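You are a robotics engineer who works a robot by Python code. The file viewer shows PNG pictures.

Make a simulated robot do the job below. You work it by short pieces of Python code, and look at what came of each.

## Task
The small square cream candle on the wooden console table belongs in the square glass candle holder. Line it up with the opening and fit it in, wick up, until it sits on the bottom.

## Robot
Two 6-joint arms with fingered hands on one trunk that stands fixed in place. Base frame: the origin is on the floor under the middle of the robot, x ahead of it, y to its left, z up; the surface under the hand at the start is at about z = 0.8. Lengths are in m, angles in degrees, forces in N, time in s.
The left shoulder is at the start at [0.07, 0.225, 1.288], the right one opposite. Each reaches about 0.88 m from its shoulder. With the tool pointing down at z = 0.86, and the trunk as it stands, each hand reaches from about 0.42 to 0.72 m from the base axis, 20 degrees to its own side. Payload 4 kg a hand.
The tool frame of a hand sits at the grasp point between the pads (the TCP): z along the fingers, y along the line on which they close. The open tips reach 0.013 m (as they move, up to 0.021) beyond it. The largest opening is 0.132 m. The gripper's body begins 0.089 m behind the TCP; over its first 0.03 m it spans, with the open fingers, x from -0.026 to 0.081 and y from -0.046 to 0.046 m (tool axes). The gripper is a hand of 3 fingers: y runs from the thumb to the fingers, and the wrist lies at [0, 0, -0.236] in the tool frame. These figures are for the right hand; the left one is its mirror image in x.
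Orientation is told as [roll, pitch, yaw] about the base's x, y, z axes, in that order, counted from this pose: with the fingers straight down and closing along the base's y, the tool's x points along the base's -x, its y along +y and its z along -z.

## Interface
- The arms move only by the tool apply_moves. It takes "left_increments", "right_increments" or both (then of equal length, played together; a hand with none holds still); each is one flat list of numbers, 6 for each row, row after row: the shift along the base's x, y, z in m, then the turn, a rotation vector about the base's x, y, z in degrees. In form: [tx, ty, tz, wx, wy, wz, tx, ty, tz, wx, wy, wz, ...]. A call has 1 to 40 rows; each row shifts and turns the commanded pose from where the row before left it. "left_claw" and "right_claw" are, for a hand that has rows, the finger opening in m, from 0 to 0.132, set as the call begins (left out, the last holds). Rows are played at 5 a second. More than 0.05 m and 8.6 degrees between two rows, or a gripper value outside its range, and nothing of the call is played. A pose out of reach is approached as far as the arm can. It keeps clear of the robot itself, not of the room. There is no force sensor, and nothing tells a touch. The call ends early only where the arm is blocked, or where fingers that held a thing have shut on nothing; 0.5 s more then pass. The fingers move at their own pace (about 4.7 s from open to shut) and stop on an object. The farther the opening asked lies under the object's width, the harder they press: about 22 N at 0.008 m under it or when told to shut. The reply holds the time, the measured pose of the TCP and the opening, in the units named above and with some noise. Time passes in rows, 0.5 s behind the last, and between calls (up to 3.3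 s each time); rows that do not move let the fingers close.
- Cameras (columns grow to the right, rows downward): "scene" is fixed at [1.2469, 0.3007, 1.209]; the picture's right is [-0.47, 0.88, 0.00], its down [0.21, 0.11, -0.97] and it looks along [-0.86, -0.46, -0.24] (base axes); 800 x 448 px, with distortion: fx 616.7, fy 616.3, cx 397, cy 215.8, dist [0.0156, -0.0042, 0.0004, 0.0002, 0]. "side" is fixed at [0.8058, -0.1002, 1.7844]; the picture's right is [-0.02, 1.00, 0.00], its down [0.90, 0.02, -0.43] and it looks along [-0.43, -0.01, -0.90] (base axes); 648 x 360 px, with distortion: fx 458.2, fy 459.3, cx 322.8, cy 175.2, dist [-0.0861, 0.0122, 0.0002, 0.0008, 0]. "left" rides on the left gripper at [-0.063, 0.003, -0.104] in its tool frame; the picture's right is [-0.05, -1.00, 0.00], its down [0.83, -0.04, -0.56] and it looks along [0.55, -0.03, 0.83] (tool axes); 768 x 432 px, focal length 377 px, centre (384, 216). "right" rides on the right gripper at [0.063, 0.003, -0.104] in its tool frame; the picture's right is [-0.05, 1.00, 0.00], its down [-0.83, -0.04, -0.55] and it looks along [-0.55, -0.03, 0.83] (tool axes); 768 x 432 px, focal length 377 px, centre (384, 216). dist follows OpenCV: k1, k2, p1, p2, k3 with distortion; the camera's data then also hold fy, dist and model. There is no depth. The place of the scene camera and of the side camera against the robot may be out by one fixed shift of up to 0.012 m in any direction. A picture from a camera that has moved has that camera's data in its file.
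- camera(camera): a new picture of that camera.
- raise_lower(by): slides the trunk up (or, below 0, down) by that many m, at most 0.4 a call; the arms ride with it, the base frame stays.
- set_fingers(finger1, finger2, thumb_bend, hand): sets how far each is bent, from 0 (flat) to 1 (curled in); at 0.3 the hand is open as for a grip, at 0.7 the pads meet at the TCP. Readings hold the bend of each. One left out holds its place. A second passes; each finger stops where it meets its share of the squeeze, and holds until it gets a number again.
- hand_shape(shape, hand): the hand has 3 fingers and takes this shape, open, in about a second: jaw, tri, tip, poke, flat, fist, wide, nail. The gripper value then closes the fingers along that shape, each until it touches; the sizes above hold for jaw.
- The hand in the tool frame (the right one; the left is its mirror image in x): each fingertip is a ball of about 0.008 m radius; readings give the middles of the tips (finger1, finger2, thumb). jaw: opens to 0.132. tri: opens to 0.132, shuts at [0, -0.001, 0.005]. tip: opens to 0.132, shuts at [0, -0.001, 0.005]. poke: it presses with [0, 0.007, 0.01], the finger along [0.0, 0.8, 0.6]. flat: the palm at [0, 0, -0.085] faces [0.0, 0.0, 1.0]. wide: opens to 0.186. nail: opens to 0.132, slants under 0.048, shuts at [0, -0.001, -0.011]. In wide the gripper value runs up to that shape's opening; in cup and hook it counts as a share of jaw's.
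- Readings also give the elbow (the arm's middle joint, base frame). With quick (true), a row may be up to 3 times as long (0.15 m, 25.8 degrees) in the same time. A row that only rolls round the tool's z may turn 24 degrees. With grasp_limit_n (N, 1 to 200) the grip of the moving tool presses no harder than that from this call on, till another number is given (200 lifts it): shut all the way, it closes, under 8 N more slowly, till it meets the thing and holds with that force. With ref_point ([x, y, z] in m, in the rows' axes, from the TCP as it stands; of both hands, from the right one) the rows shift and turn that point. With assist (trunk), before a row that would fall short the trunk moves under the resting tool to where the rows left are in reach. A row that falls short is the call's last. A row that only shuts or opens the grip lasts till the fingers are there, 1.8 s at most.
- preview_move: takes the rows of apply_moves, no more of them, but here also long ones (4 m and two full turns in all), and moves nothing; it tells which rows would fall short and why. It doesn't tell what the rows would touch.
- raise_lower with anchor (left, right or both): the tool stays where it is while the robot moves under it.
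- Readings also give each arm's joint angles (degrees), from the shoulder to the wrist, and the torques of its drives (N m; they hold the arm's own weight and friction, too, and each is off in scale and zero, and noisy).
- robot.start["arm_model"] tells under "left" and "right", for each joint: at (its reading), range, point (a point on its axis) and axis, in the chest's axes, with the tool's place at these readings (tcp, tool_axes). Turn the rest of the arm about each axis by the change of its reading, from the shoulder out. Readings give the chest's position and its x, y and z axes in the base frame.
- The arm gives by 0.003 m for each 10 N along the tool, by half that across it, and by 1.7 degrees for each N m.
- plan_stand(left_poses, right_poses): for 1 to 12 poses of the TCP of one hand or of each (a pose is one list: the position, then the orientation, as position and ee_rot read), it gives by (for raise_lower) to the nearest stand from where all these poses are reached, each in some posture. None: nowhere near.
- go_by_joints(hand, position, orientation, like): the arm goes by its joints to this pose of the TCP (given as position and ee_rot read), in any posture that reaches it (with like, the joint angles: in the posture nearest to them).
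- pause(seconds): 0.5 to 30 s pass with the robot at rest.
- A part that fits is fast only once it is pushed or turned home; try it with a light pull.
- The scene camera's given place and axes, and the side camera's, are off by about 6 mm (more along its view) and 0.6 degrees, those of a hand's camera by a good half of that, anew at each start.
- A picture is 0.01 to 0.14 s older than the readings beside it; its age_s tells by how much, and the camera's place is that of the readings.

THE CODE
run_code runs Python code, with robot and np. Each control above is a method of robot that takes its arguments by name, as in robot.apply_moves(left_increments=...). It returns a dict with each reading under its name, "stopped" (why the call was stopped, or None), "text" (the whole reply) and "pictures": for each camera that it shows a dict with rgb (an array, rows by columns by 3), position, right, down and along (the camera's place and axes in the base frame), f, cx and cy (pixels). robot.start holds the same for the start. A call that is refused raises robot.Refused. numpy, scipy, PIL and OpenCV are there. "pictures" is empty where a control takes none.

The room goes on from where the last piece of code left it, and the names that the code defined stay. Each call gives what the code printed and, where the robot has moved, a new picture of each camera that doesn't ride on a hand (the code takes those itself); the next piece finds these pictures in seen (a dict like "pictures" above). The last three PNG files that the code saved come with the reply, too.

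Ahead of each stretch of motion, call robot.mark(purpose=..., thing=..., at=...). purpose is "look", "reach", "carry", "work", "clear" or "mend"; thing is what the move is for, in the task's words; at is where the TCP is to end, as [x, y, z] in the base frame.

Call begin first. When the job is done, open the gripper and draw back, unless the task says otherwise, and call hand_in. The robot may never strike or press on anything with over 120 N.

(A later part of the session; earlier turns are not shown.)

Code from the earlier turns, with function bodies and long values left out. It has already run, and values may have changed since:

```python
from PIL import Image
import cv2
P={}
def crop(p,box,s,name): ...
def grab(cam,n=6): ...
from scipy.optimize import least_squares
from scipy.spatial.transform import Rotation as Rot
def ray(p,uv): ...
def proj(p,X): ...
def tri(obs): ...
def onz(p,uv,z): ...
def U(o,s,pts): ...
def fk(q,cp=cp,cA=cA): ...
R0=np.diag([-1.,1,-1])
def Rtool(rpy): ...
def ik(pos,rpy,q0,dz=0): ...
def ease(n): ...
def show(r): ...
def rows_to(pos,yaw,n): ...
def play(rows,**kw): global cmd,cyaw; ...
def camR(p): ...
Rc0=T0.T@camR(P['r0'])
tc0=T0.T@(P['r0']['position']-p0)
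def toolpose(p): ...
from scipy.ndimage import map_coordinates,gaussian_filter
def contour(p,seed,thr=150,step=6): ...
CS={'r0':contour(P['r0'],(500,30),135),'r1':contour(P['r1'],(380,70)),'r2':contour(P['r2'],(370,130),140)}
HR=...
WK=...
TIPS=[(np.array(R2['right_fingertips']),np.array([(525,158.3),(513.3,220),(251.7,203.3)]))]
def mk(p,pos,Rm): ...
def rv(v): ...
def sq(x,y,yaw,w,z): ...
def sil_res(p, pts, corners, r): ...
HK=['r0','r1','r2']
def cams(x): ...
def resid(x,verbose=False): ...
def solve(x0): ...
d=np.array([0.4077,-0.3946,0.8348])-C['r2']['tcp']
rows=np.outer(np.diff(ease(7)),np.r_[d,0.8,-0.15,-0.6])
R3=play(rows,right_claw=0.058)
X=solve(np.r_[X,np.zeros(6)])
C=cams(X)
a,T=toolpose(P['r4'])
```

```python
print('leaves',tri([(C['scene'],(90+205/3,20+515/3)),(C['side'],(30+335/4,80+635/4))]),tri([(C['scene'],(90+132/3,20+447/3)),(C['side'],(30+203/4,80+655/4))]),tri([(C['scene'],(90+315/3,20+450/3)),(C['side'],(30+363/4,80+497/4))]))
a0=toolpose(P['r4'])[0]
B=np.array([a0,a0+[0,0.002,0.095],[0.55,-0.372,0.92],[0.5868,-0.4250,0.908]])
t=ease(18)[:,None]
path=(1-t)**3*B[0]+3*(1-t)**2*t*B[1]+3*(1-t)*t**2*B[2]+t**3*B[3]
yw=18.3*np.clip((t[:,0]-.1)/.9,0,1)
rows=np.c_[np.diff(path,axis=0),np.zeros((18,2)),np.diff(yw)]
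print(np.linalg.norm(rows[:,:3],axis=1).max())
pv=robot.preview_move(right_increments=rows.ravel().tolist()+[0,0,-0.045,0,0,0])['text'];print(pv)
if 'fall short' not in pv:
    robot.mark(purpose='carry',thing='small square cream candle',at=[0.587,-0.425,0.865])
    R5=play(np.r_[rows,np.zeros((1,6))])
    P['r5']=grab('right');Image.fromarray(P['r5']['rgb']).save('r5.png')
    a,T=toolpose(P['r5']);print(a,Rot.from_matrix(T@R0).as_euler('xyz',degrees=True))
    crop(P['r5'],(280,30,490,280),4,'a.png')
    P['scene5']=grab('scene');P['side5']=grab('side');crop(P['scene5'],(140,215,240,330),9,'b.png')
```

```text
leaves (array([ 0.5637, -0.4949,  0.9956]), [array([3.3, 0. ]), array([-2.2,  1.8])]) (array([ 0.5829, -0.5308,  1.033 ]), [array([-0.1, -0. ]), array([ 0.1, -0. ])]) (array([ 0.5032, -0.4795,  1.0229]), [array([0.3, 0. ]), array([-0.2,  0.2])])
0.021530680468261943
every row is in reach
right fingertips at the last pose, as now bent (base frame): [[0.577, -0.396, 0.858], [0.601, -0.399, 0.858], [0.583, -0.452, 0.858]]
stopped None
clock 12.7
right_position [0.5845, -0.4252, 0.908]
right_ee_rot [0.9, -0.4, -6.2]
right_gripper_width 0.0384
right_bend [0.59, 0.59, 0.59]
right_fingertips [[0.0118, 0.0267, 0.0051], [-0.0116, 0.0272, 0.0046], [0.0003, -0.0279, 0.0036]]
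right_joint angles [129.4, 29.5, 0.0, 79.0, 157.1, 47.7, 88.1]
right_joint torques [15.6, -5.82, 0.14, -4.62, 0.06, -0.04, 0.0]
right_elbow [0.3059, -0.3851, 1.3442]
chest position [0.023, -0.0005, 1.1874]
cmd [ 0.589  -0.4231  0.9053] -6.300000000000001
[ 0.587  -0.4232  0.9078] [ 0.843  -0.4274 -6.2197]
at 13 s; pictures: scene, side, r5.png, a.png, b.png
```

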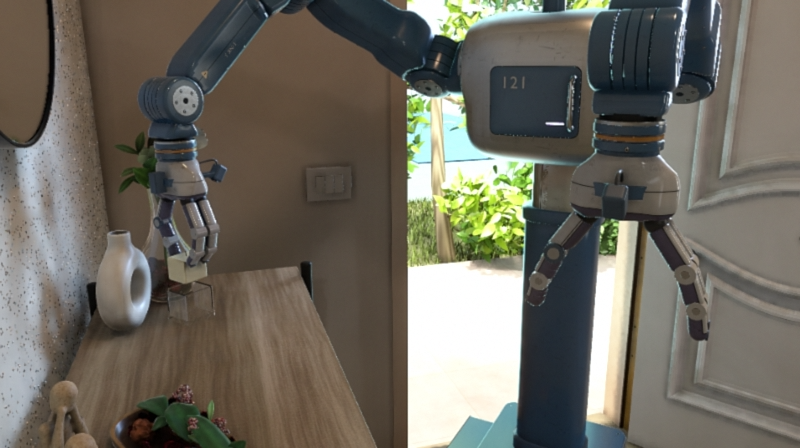

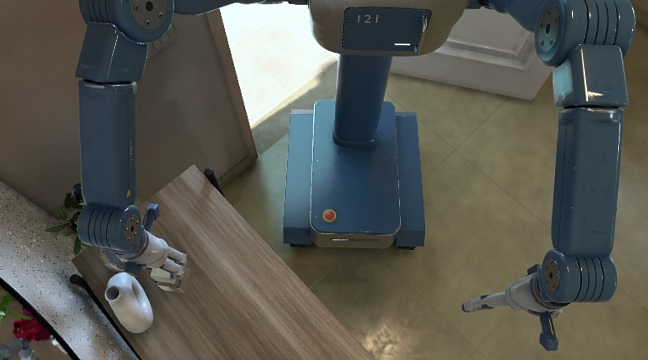

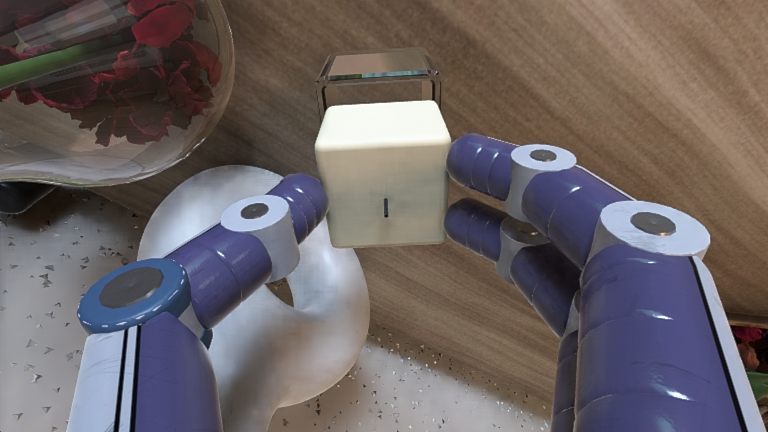

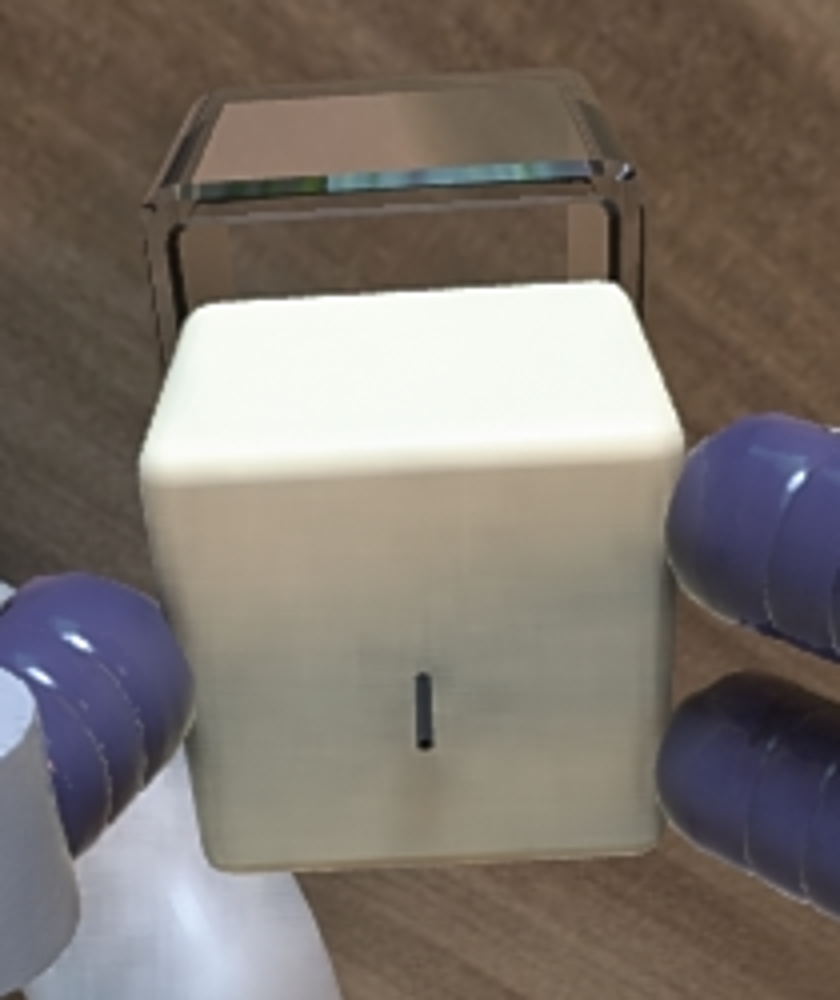

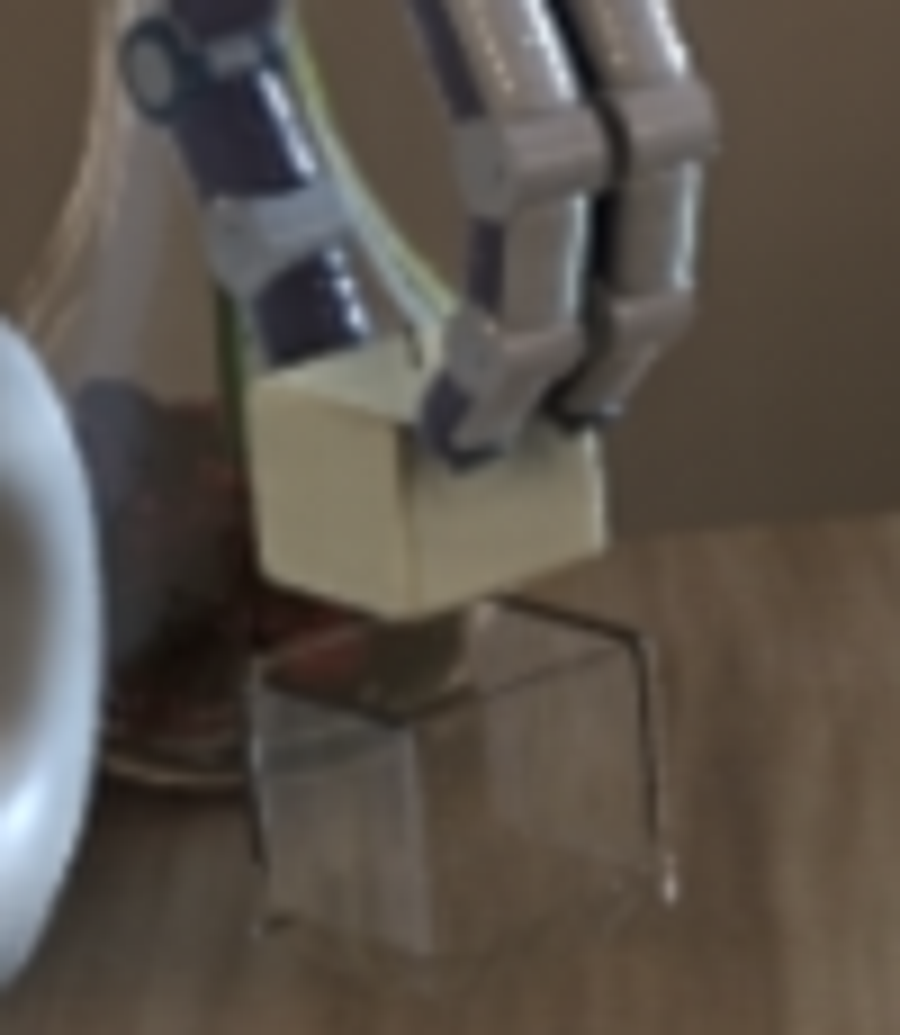

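```python
P['r5b']=robot.camera(camera='right')['pictures']['right']
crop(P['r5'],(305,40,455,130),8,'a.png')
crop(P['r5'],(305,90,465,260),6,'b.png')
crop(P['r5b'],(305,90,465,260),6,'c.png')
```

```text
at 13 s; pictures: a.png, b.png, c.png
```

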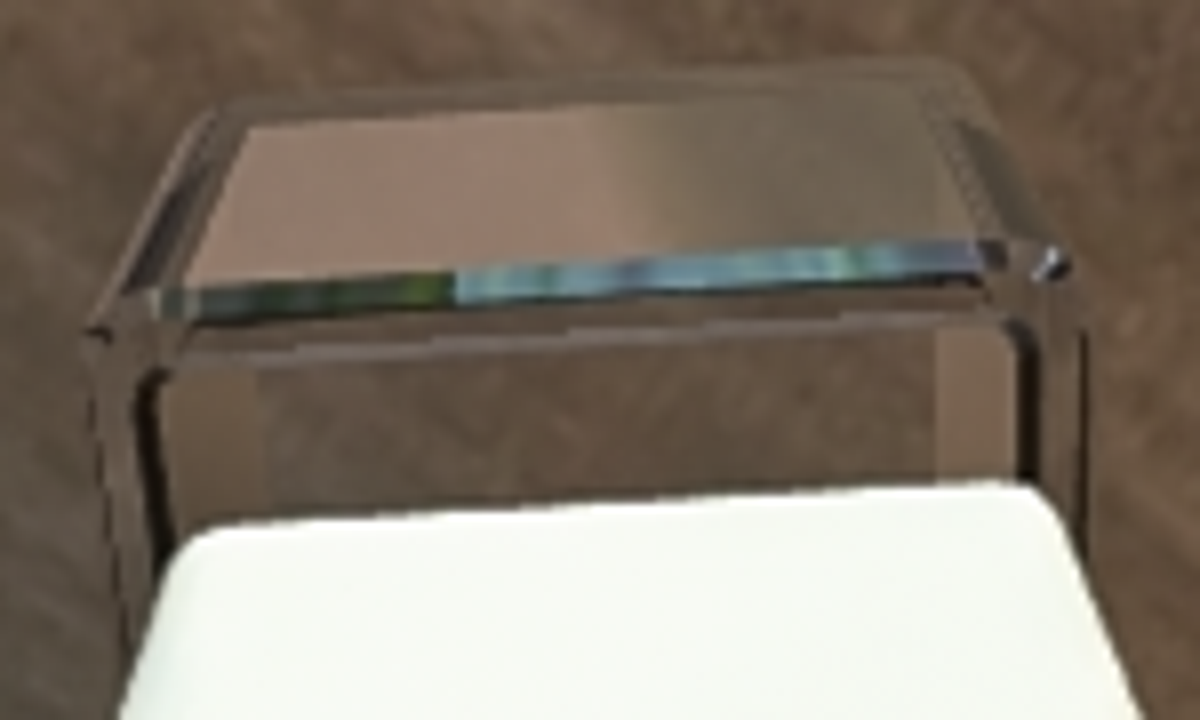

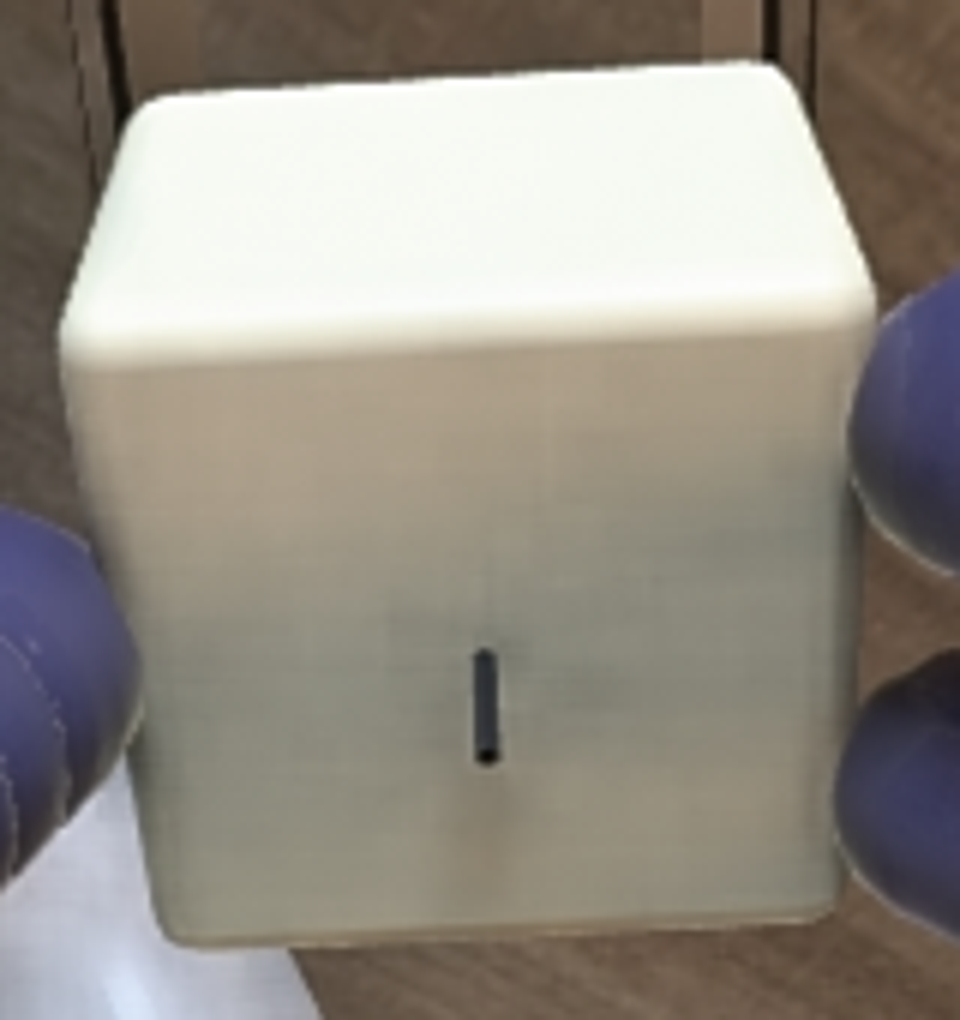

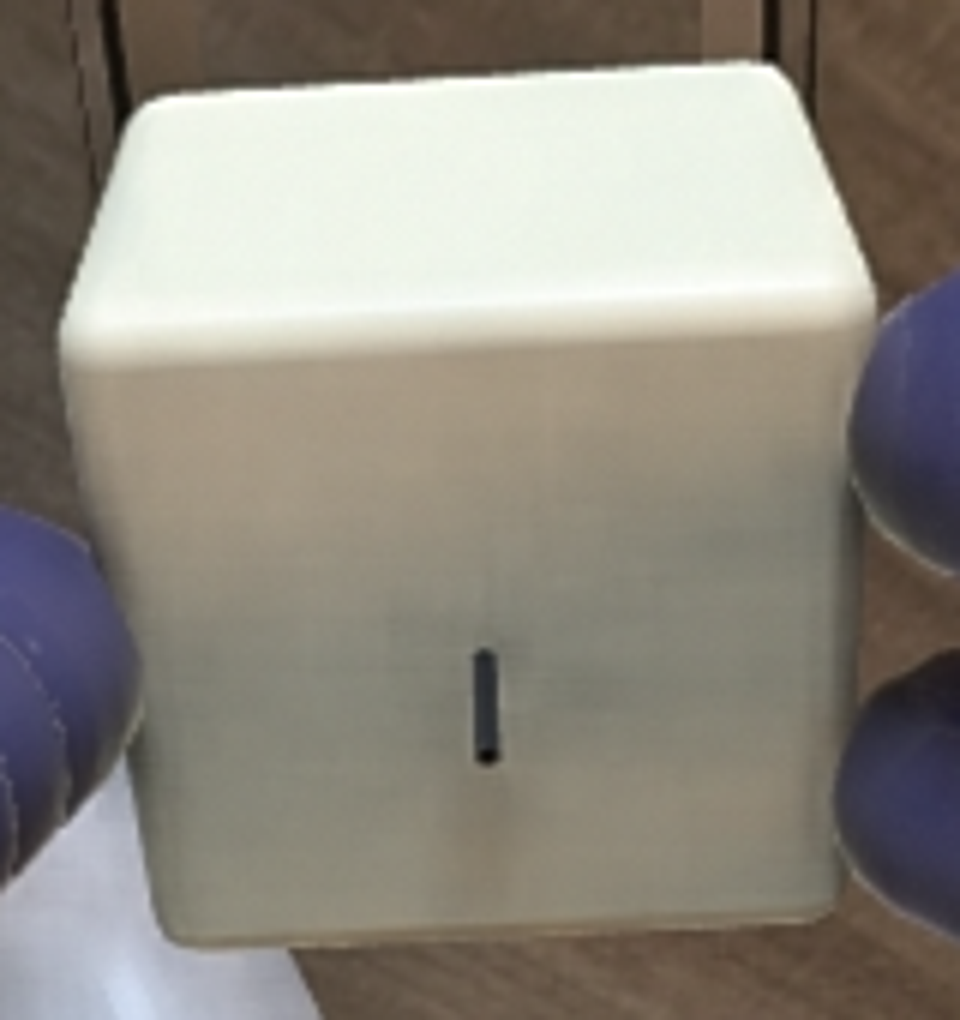

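```python
nan2=np.array([np.nan,np.nan])
HR['r5']=U((305,40),8,[(110,341),(1060,289)])+[nan2,nan2]
HK.append('r5')
X=solve(np.r_[X,np.zeros(6)]);C=cams(X)
def edgepts(p,segs,cen,sign=None):
    g=p['rgb'].astype(float);out=[]
    for a,b,n in segs:
        a=np.array(a);b=np.array(b);t=(b-a)/np.linalg.norm(b-a);nr=np.array([t[1],-t[0]])
        for f in np.linspace(0,1,n):
            c=a+f*(b-a)-0.5;s=np.linspace(-1.5,1.5,31)
            v=np.stack([map_coordinates(g[:,:,i],[c[1]+s*nr[1],c[0]+s*nr[0]],order=3) for i in range(3)],1)
            j=np.argmax(np.linalg.norm(np.gradient(v,axis=0),axis=1));out.append(c+s[j]*nr+.5)
    return np.array(out)
def S6(a,b,n): 
    q=U((305,90),6,[a,b]);return (q[0],q[1],n)
E5=edgepts(P['r5'],[S6((190,93),(740,61),14),S6((118,140),(68,295),6),S6((805,105),(868,265),6),S6((61,370),(82,510),6),S6((132,790),(155,900),5),S6((200,951),(790,923),12),S6((862,540),(855,680),5),S6((876,300),(875,330),2)],None)
def fitc(cam,E,wick,x0,extra=None):
    w,h,rr=X[3]/1000,X[4]/1000,X[5]/1000
    loc=np.r_[sq(0,0,0,w-2*rr,rr),sq(0,0,0,w-2*rr,h-rr)]
    def f(y):
        Rm=Rot.from_euler('xyz',y[3:],degrees=True).as_matrix();t=y[:3]/1000
        r=[sil_res(cam,E,loc@Rm.T+t,rr)/.5,(proj(cam,t+Rm[:,2]*h)[0]-wick)/.5]
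        for c2,E2 in (extra or []):
            und=np.array([ (lambda v:(v@c2['right']/(v@c2['along'])*c2['f']+c2['cx'],v@c2['down']/(v@c2['along'])*c2['f']+c2['cy']))(ray(c2,e)[1]) for e in E2])
            r.append(sil_res(c2,und,loc@Rm.T+t,rr)/1.)
        return np.concatenate(r)
    s=least_squares(f,x0,loss='soft_l1');sd=np.sqrt(np.diag(np.linalg.inv(s.jac.T@s.jac)))
    print('bottom centre, rpy',s.x.round(2),'sd',sd.round(2),'rms',np.sqrt(np.mean(s.fun**2)).round(2));return s.x
w5=U((305,90),6,[(485,657)])[0]
Y5=fitc(C['r5'],E5,w5,[587,-424,870,0,0,-6])
def S9(a,b,n): 
    q=U((140,215),9,[a,b]);return (q[0],q[1],n)
Es=edgepts(P['scene5'],[S9((250,420),(260,560),4),S9((280,585),(385,617),4),S9((430,612),(590,553),4),S9((606,530),(598,445),4)],None)
Y5b=fitc(C['r5'],E5,w5,Y5,[(C['scene'],Es)])
print('tcp',C['r5']['tcp'],Rot.from_matrix(C['r5']['T']@R0).as_euler('xyz',degrees=True))
hz=X[11]/1000
for nm,pts in [('centre',[(110,341),(1060,289)]),('inner',[(160,400),(175,530),(1016,350),(1017,470),(200,371),(980,325)])]:
    print(nm,np.array([onz(C['r5'],u,hz-(0.001 if nm=='inner' else 0)) for u in U((305,40),8,pts)]))
a,b=[onz(C['r5'],u,hz) for u in U((305,40),8,[(200,288),(960,241)])];print('yaw',np.degrees(np.arctan2(*(b-a)[1::-1]))-90)
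a,b=[onz(C['r5'],u,.807) for u in U((305,40),8,[(250,127),(900,86)])];print('yaw',np.degrees(np.arctan2(*(b-a)[1::-1]))-90,a,b)
```

```text
silr0 1.33; silr1 0.58; silr2 0.41; silr3 1.3; rimr0 0.78; rimr1 0.17; rimr2 0.85; rimscene 1.4; rimside 0.62; rimr5 0.21; wickr0 0.17; wickr1 0.11; wickr2 0.13; wickscene 0.72; wickside 0.39; wickr3 0.49; ctscene 0.41; ctside 0.38; cbscene1 0.2; cbscene2 0.49; cbside1 0.47; cbside2 0.3; tips0 1.12; tips1 0.53; ft0 0.58; ft1 0.34; ft2 0.12; ft3 0.35; prior 0.49; 
cx 407.42 +- 0.64
cy -395.16 +- 0.51
cyaw -24.62 +- 0.25
w 41.87 +- 0.24
h 36.52 +- 0.41
r 2.98 +- 0.3
zt 800.39 +- 1.25
hx 587.04 +- 0.86
hy -425.1 +- 0.61
hyaw -6.33 +- 0.31
hw 48.33 +- 0.28
hz 850.66 +- 1.11
ex 0.35 +- 0.61
ey -0.42 +- 0.53
ez 2.51 +- 0.86
rx 0.08 +- 0.16
ry -0.08 +- 0.16
rz 0.07 +- 0.18
[[-1.63  3.34 -5.76 -0.07 -0.44  0.09]
 [-2.31 -2.15  0.26 -0.01  0.09  0.43]
 [ 0.3  -0.03  0.27 -0.   -0.07  0.  ]
 [-0.24  0.83 -0.62  0.04  0.02 -0.  ]
 [-0.04 -0.17 -0.26  0.02  0.03 -0.1 ]
 [-0.25 -0.19  0.78 -0.03 -0.01  0.04]
 [ 0.17 -0.15 -0.04 -0.01 -0.    0.01]]
bottom centre, rpy [ 587.39 -424.03  867.81    0.21    0.28   -6.2 ] sd [0.1  0.14 0.16 0.27 0.42 0.2 ] rms 0.85
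bottom centre, rpy [ 587.4  -424.05  867.73    0.19    0.44   -6.22] sd [0.11 0.14 0.16 0.27 0.44 0.2 ] rms 0.82
tcp [ 0.5871 -0.4234  0.9077] [ 0.8374 -0.4328 -6.2104]
centre [[ 0.5603 -0.4465  0.8507]
 [ 0.5657 -0.3984  0.8507]]
inner [[ 0.5639 -0.4449  0.8497]
 [ 0.5706 -0.4458  0.8497]
 [ 0.5687 -0.4007  0.8497]
 [ 0.5749 -0.4013  0.8497]
 [ 0.5628 -0.4425  0.8497]
 [ 0.5671 -0.4025  0.8497]]
yaw -6.07601644759869
yaw -6.062451310470465 [ 0.5593 -0.4429  0.807 ] [ 0.5636 -0.4024  0.807 ]
at 13 s; pictures: none, as the robot has not moved
```

```python
robot.mark(purpose='carry',thing='small square cream candle into the square glass candle holder',at=[0.5868,-0.4244,0.865])
R6=play([[-0.0002,-0.0006,-0.006,0,0,0],[-0.0001,-0.0004,-0.008,0,0,0],[0,0,-0.006,0,0,0],[0,0,-0.005,0,0,0]])
P['r6']=grab('right',3);Image.fromarray(P['r6']['rgb']).save('r6.png')
a,T=toolpose(P['r6']);print(a,Rot.from_matrix(T@R0).as_euler('xyz',degrees=True))
crop(P['r6'],(280,30,490,280),4,'a.png')
P['scene6']=grab('scene',3);crop(P['scene6'],(140,215,240,330),9,'b.png')
```

```text
stopped None
clock 13.9
right_position [0.5845, -0.4239, 0.8826]
right_ee_rot [0.9, -0.3, -6.2]
right_gripper_width 0.0384
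right_bend [0.59, 0.59, 0.59]
right_fingertips [[0.0118, 0.0267, 0.0051], [-0.0116, 0.0272, 0.0046], [0.0003, -0.0279, 0.0036]]
right_joint angles [125.8, 29.2, 0.0, 78.0, 158.4, 45.1, 87.2]
right_joint torques [16.74, -5.13, 0.19, -3.96, -0.02, -0.1, -0.06]
right_elbow [0.3143, -0.3829, 1.3303]
chest position [0.0232, -0.0004, 1.1874]
cmd [ 0.5887 -0.4241  0.8803] -6.300000000000001
[ 0.5864 -0.426   0.882 ] [ 0.8025 -0.4281 -6.1714]
at 14 s; pictures: scene, side, r6.png, a.png, b.png
```

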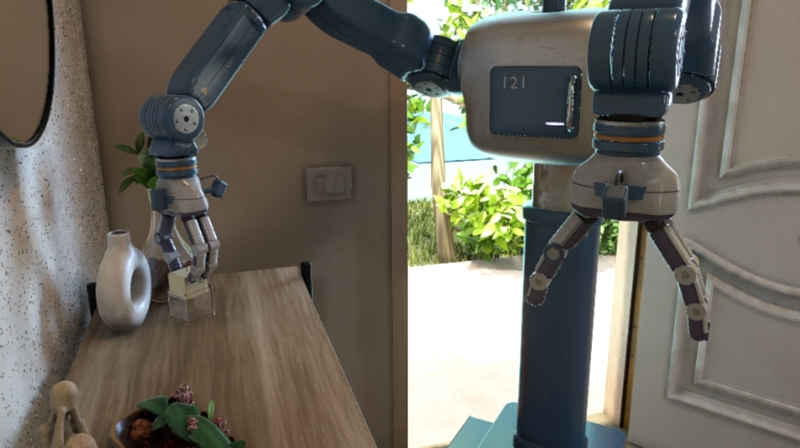

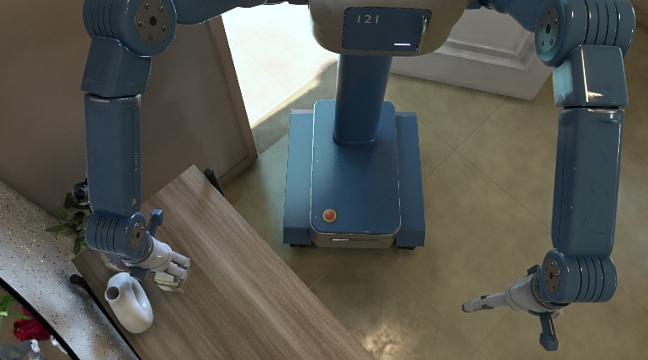

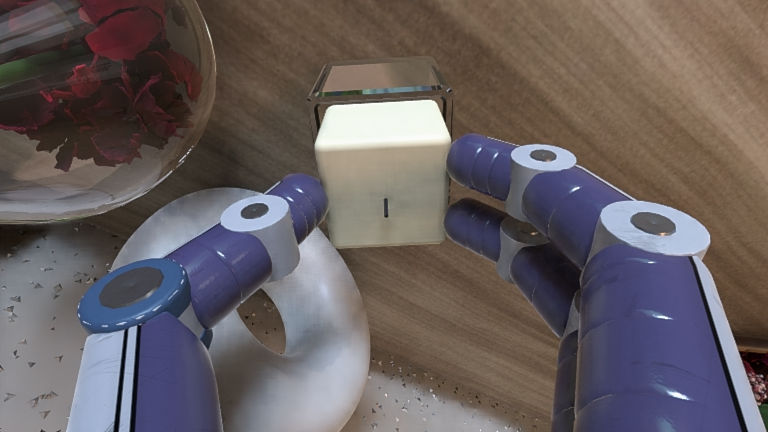

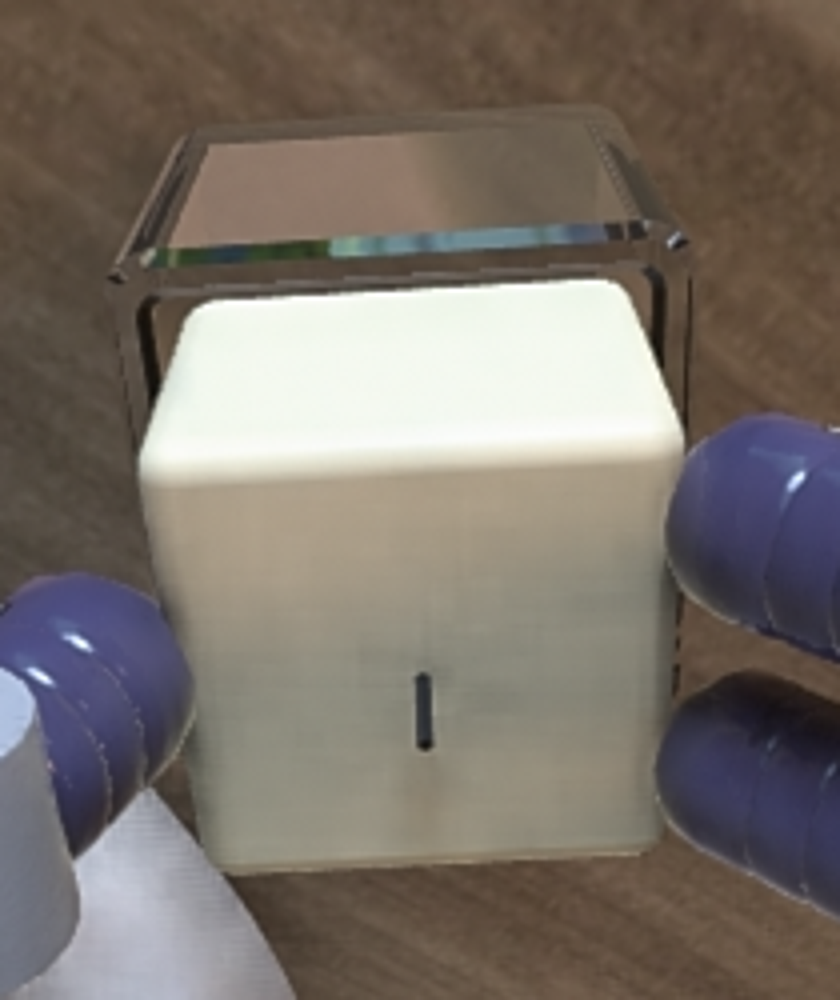

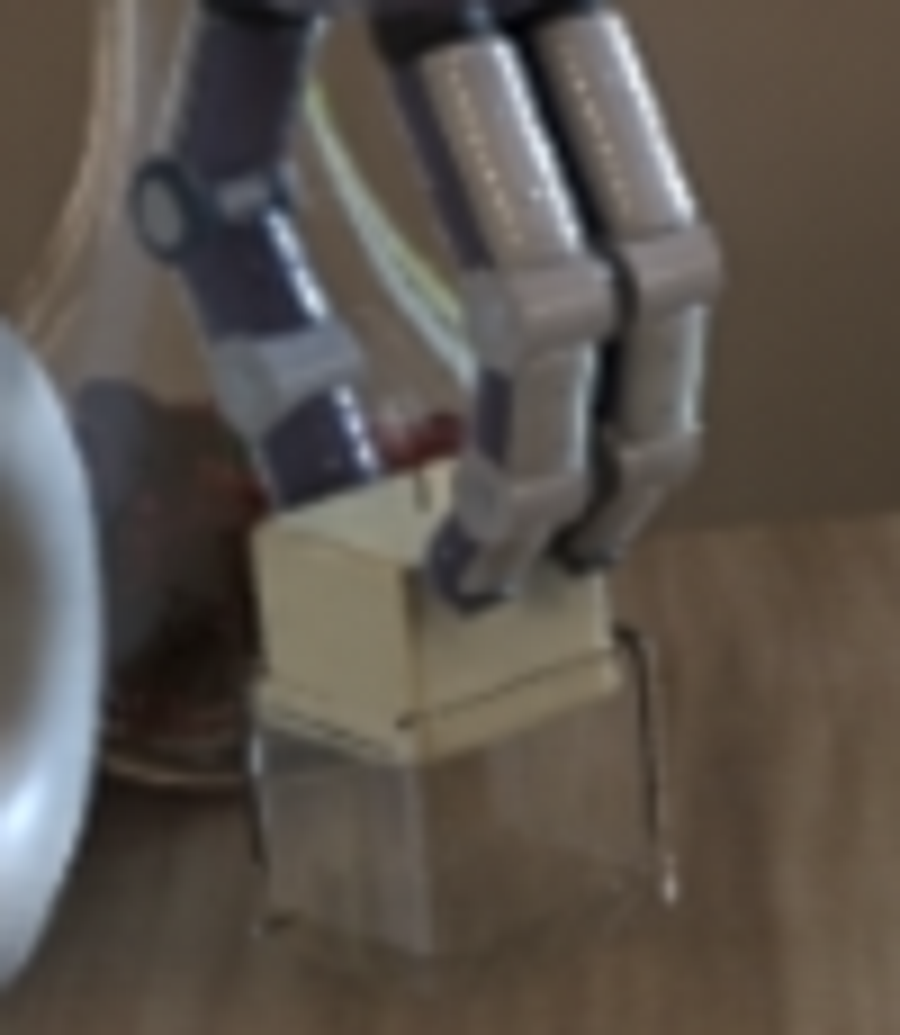

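```python
R7=play(np.outer(np.diff(ease(5)),[0,0,-0.018,0,0,0]))
P['r7']=grab('right',3)
a,T=toolpose(P['r7']);print(a,Rot.from_matrix(T@R0).as_euler('xyz',degrees=True))
crop(P['r7'],(280,30,490,280),4,'a.png')
P['scene7']=grab('scene',3);crop(P['scene7'],(140,215,240,330),9,'b.png')
```

```text
stopped None
clock 15.4
right_position [0.5862, -0.4256, 0.8641]
right_ee_rot [0.9, -0.4, -6.2]
right_gripper_width 0.0384
right_bend [0.59, 0.59, 0.59]
right_fingertips [[0.0118, 0.0267, 0.0051], [-0.0116, 0.0272, 0.0046], [0.0003, -0.0279, 0.0036]]
right_joint angles [123.4, 28.8, 0.0, 77.3, 159.5, 43.4, 86.5]
right_joint torques [16.12, -3.78, -0.14, -4.39, 0.09, 0.1, -0.11]
right_elbow [0.3236, -0.3764, 1.3192]
chest position [0.0229, -0.0003, 1.1874]
cmd [ 0.5887 -0.4241  0.8623] -6.300000000000001
[ 0.5865 -0.4239  0.8652] [ 0.8713 -0.4571 -6.1706]
at 15 s; pictures: scene, side, a.png, b.png
```

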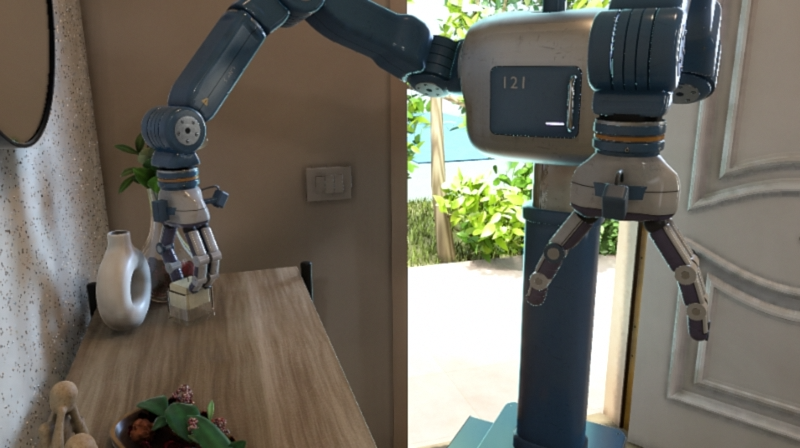

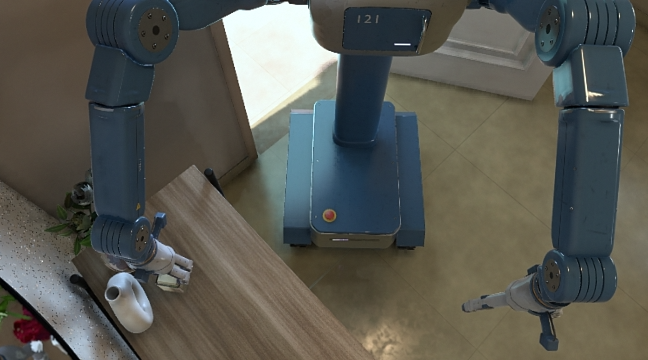

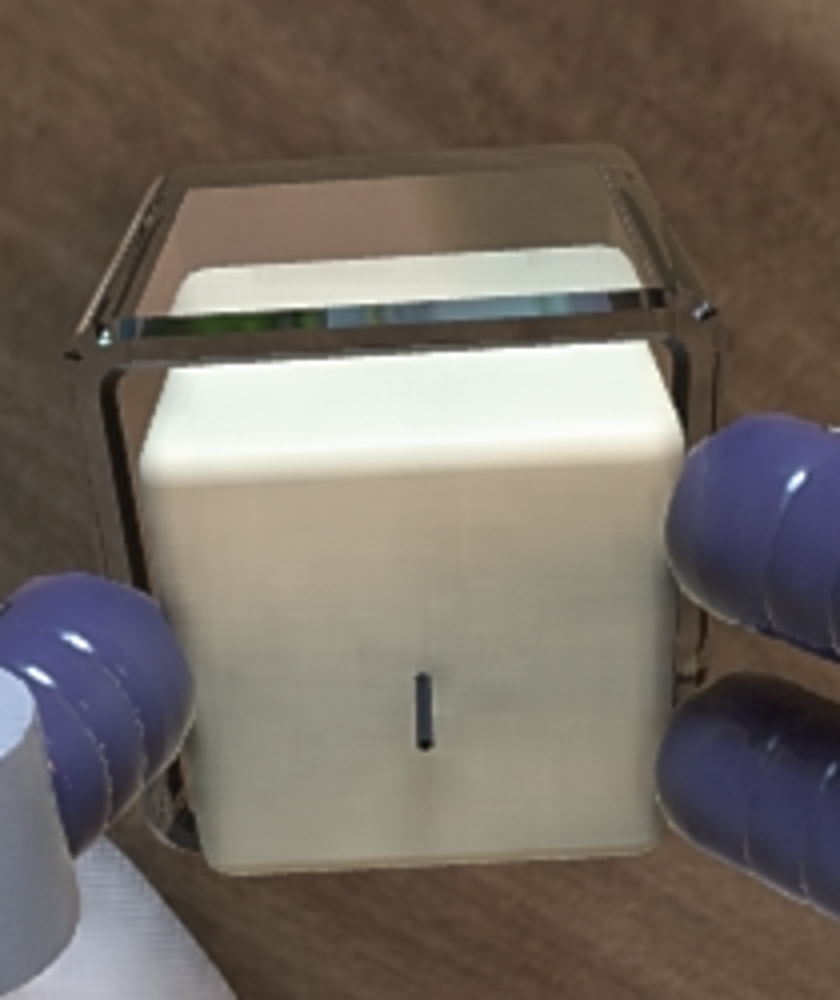

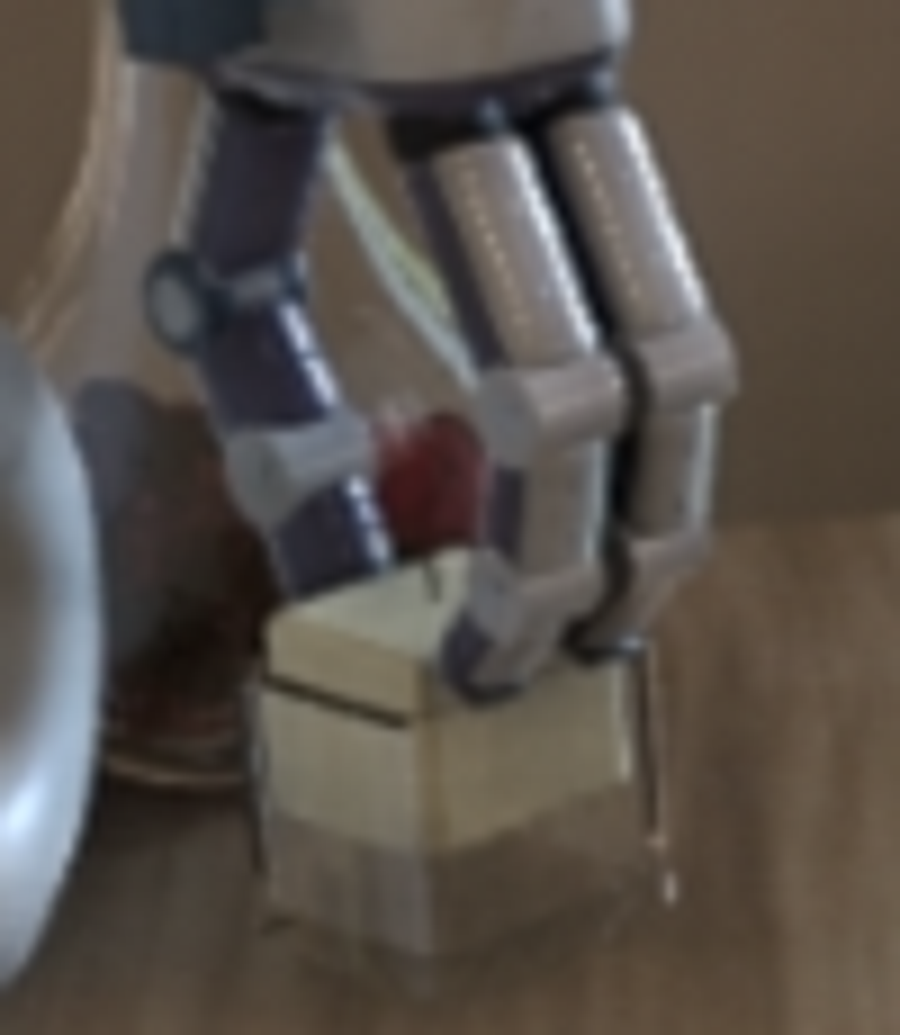

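```python
robot.mark(purpose='clear',thing='small square cream candle',at=[0.5865,-0.4244,0.865])
R8=play([[0]*6]*2,right_claw=0.054)
P['r8']=grab('right',4)
a,T=toolpose(P['r8']);print(a,Rot.from_matrix(T@R0).as_euler('xyz',degrees=True))
crop(P['r8'],(280,30,490,280),4,'a.png')
P['scene8']=grab('scene',4);crop(P['scene8'],(140,215,240,330),9,'b.png')
```

```text
stopped None
clock 16.9
right_position [0.5865, -0.426, 0.8643]
right_ee_rot [0.9, -0.4, -6.2]
right_gripper_width 0.0535
right_bend [0.54, 0.54, 0.54]
right_fingertips [[0.0115, 0.0346, 0.005], [-0.013, 0.0347, 0.0048], [-0.0001, -0.0355, 0.0041]]
right_joint angles [123.4, 28.8, 0.0, 77.2, 159.5, 43.5, 86.4]
right_joint torques [16.12, -4.66, 0.06, -3.82, 0.04, -0.06, -0.01]
right_elbow [0.3236, -0.3764, 1.3192]
chest position [0.023, -0.0003, 1.1874]
cmd [ 0.5887 -0.4241  0.8623] -6.300000000000001
[ 0.5868 -0.4243  0.8654] [ 0.8876 -0.4488 -6.172 ]
at 17 s; pictures: scene, side, a.png, b.png
```

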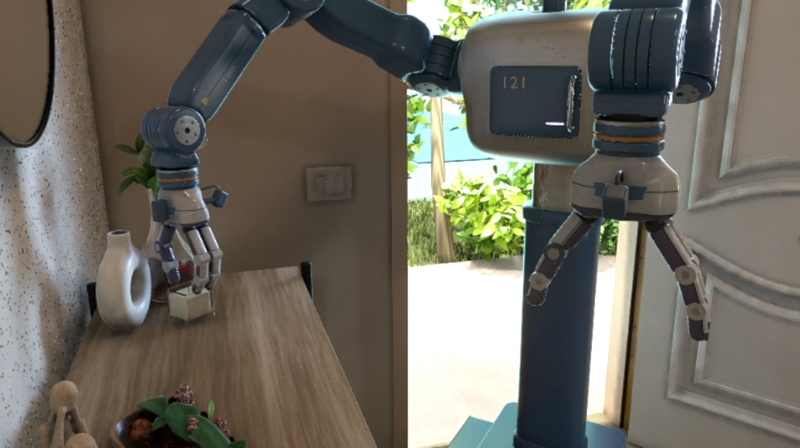

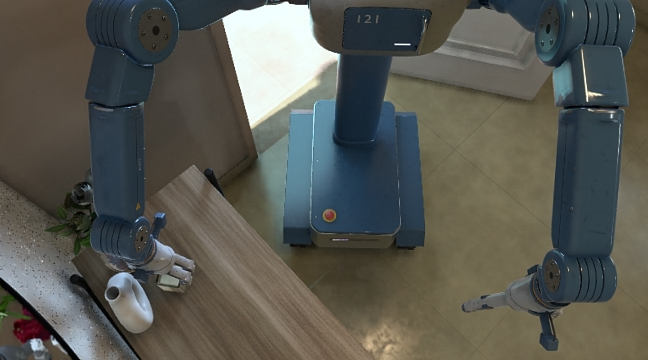

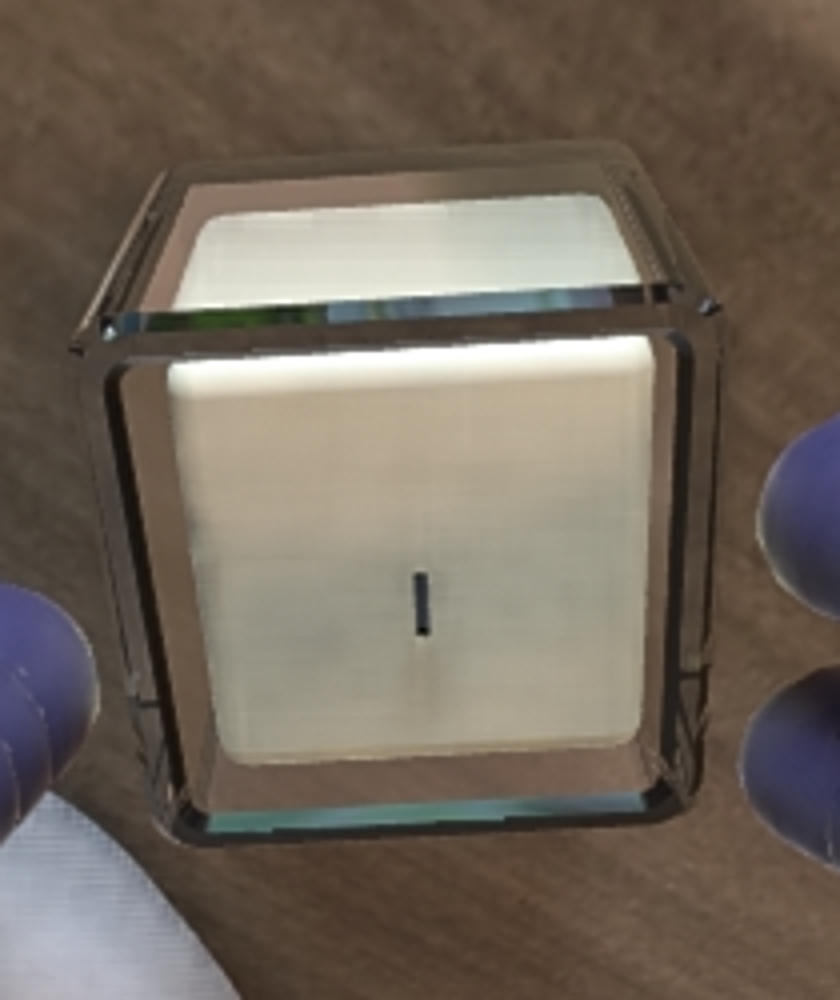

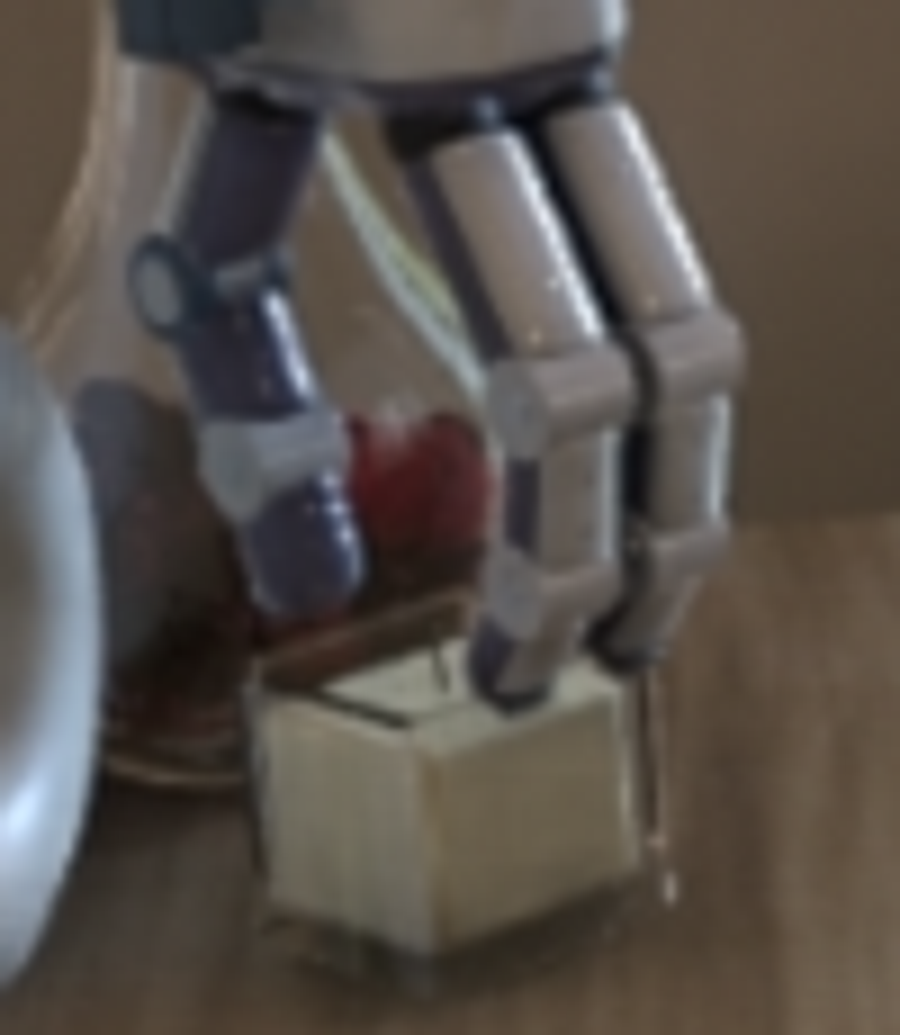

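```python
a,T=toolpose(P['r8']);he=X[12:18]
c8=mk(P['r8'],a+T@(tc0+he[:3]/1000),T@rv(he[3:])@Rc0)
def S4(a,b,n): 
    q=U((280,30),4,[a,b]);return (q[0],q[1],n)
E8=edgepts(P['r8'],[S4((170,410),(217,725),10),S4((250,765),(615,746),10),S4((655,380),(642,715),10)],None)
Es8=edgepts(P['scene8'],[S9((285,915),(420,951),4),S9((450,950),(625,876),4)],None)
Y8=fitc(c8,E8,U((280,30),4,[(421,578)])[0],[587,-424,807,0,0,-6],[(C['scene'],Es8)])
if abs(Y8[2]-807)<2.5:
    b0=np.array([0.5866,-0.4245,0.865]);B=np.array([b0,b0+[0,0,0.06],[0.565,-0.375,0.96],[0.535,-0.335,0.975]])
    t=ease(10)[:,None];path=(1-t)**3*B[0]+3*(1-t)**2*t*B[1]+3*(1-t)*t**2*B[2]+t**3*B[3]
    rows=np.c_[np.diff(path,axis=0),np.zeros((10,3))]
    pv=robot.preview_move(right_increments=rows.ravel().tolist())['text'];print(pv)
    if 'fall short' not in pv:
        robot.mark(purpose='clear',thing='square glass candle holder',at=B[3].tolist())
        R9=play(rows,right_claw=0.08)
        P['r9']=grab('right',2);Image.fromarray(P['r9']['rgb']).save('r9.png')
        P['scene9']=grab('scene',4);P['side9']=grab('side',4)
        Image.fromarray(cv2.resize(np.hstack([P[k]['rgb'][110:340,85:235] for k in ['scene','scene9']]),None,fx=4,fy=4,interpolation=cv2.INTER_CUBIC)).save('a.png')
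        Image.fromarray(cv2.resize(np.hstack([P[k]['rgb'][160:340,40:220] for k in ['side','side9']]),None,fx=4,fy=4,interpolation=cv2.INTER_CUBIC)).save('b.png')
```

```text
bottom centre, rpy [ 587.76 -425.04  808.     -0.11   -0.93   -6.37] sd [0.41 0.38 0.3  0.69 0.76 0.27] rms 0.93
every row is in reach
right fingertips at the last pose, as now bent (base frame): [[0.526, -0.3, 0.97], [0.55, -0.302, 0.97], [0.53, -0.371, 0.97]]
stopped None
clock 20.0
right_position [0.5334, -0.3348, 0.9733]
right_ee_rot [0.8, -0.4, -6.3]
right_gripper_width 0.0786
right_bend [0.46, 0.46, 0.47]
right_fingertips [[0.0124, 0.0476, 0.0051], [-0.0123, 0.0474, 0.0056], [-0.0001, -0.049, 0.0037]]
right_joint angles [146.7, 22.8, 0.0, 101.1, 154.3, 44.9, 101.6]
right_joint torques [13.83, -4.39, 0.18, -3.4, -0.12, 0.01, 0.04]
right_elbow [0.2588, -0.3516, 1.42]
chest position [0.0229, -0.0004, 1.1874]
cmd [ 0.5371 -0.3346  0.9723] -6.300000000000001
at 20 s; pictures: scene, side, r9.png, a.png, b.png
```

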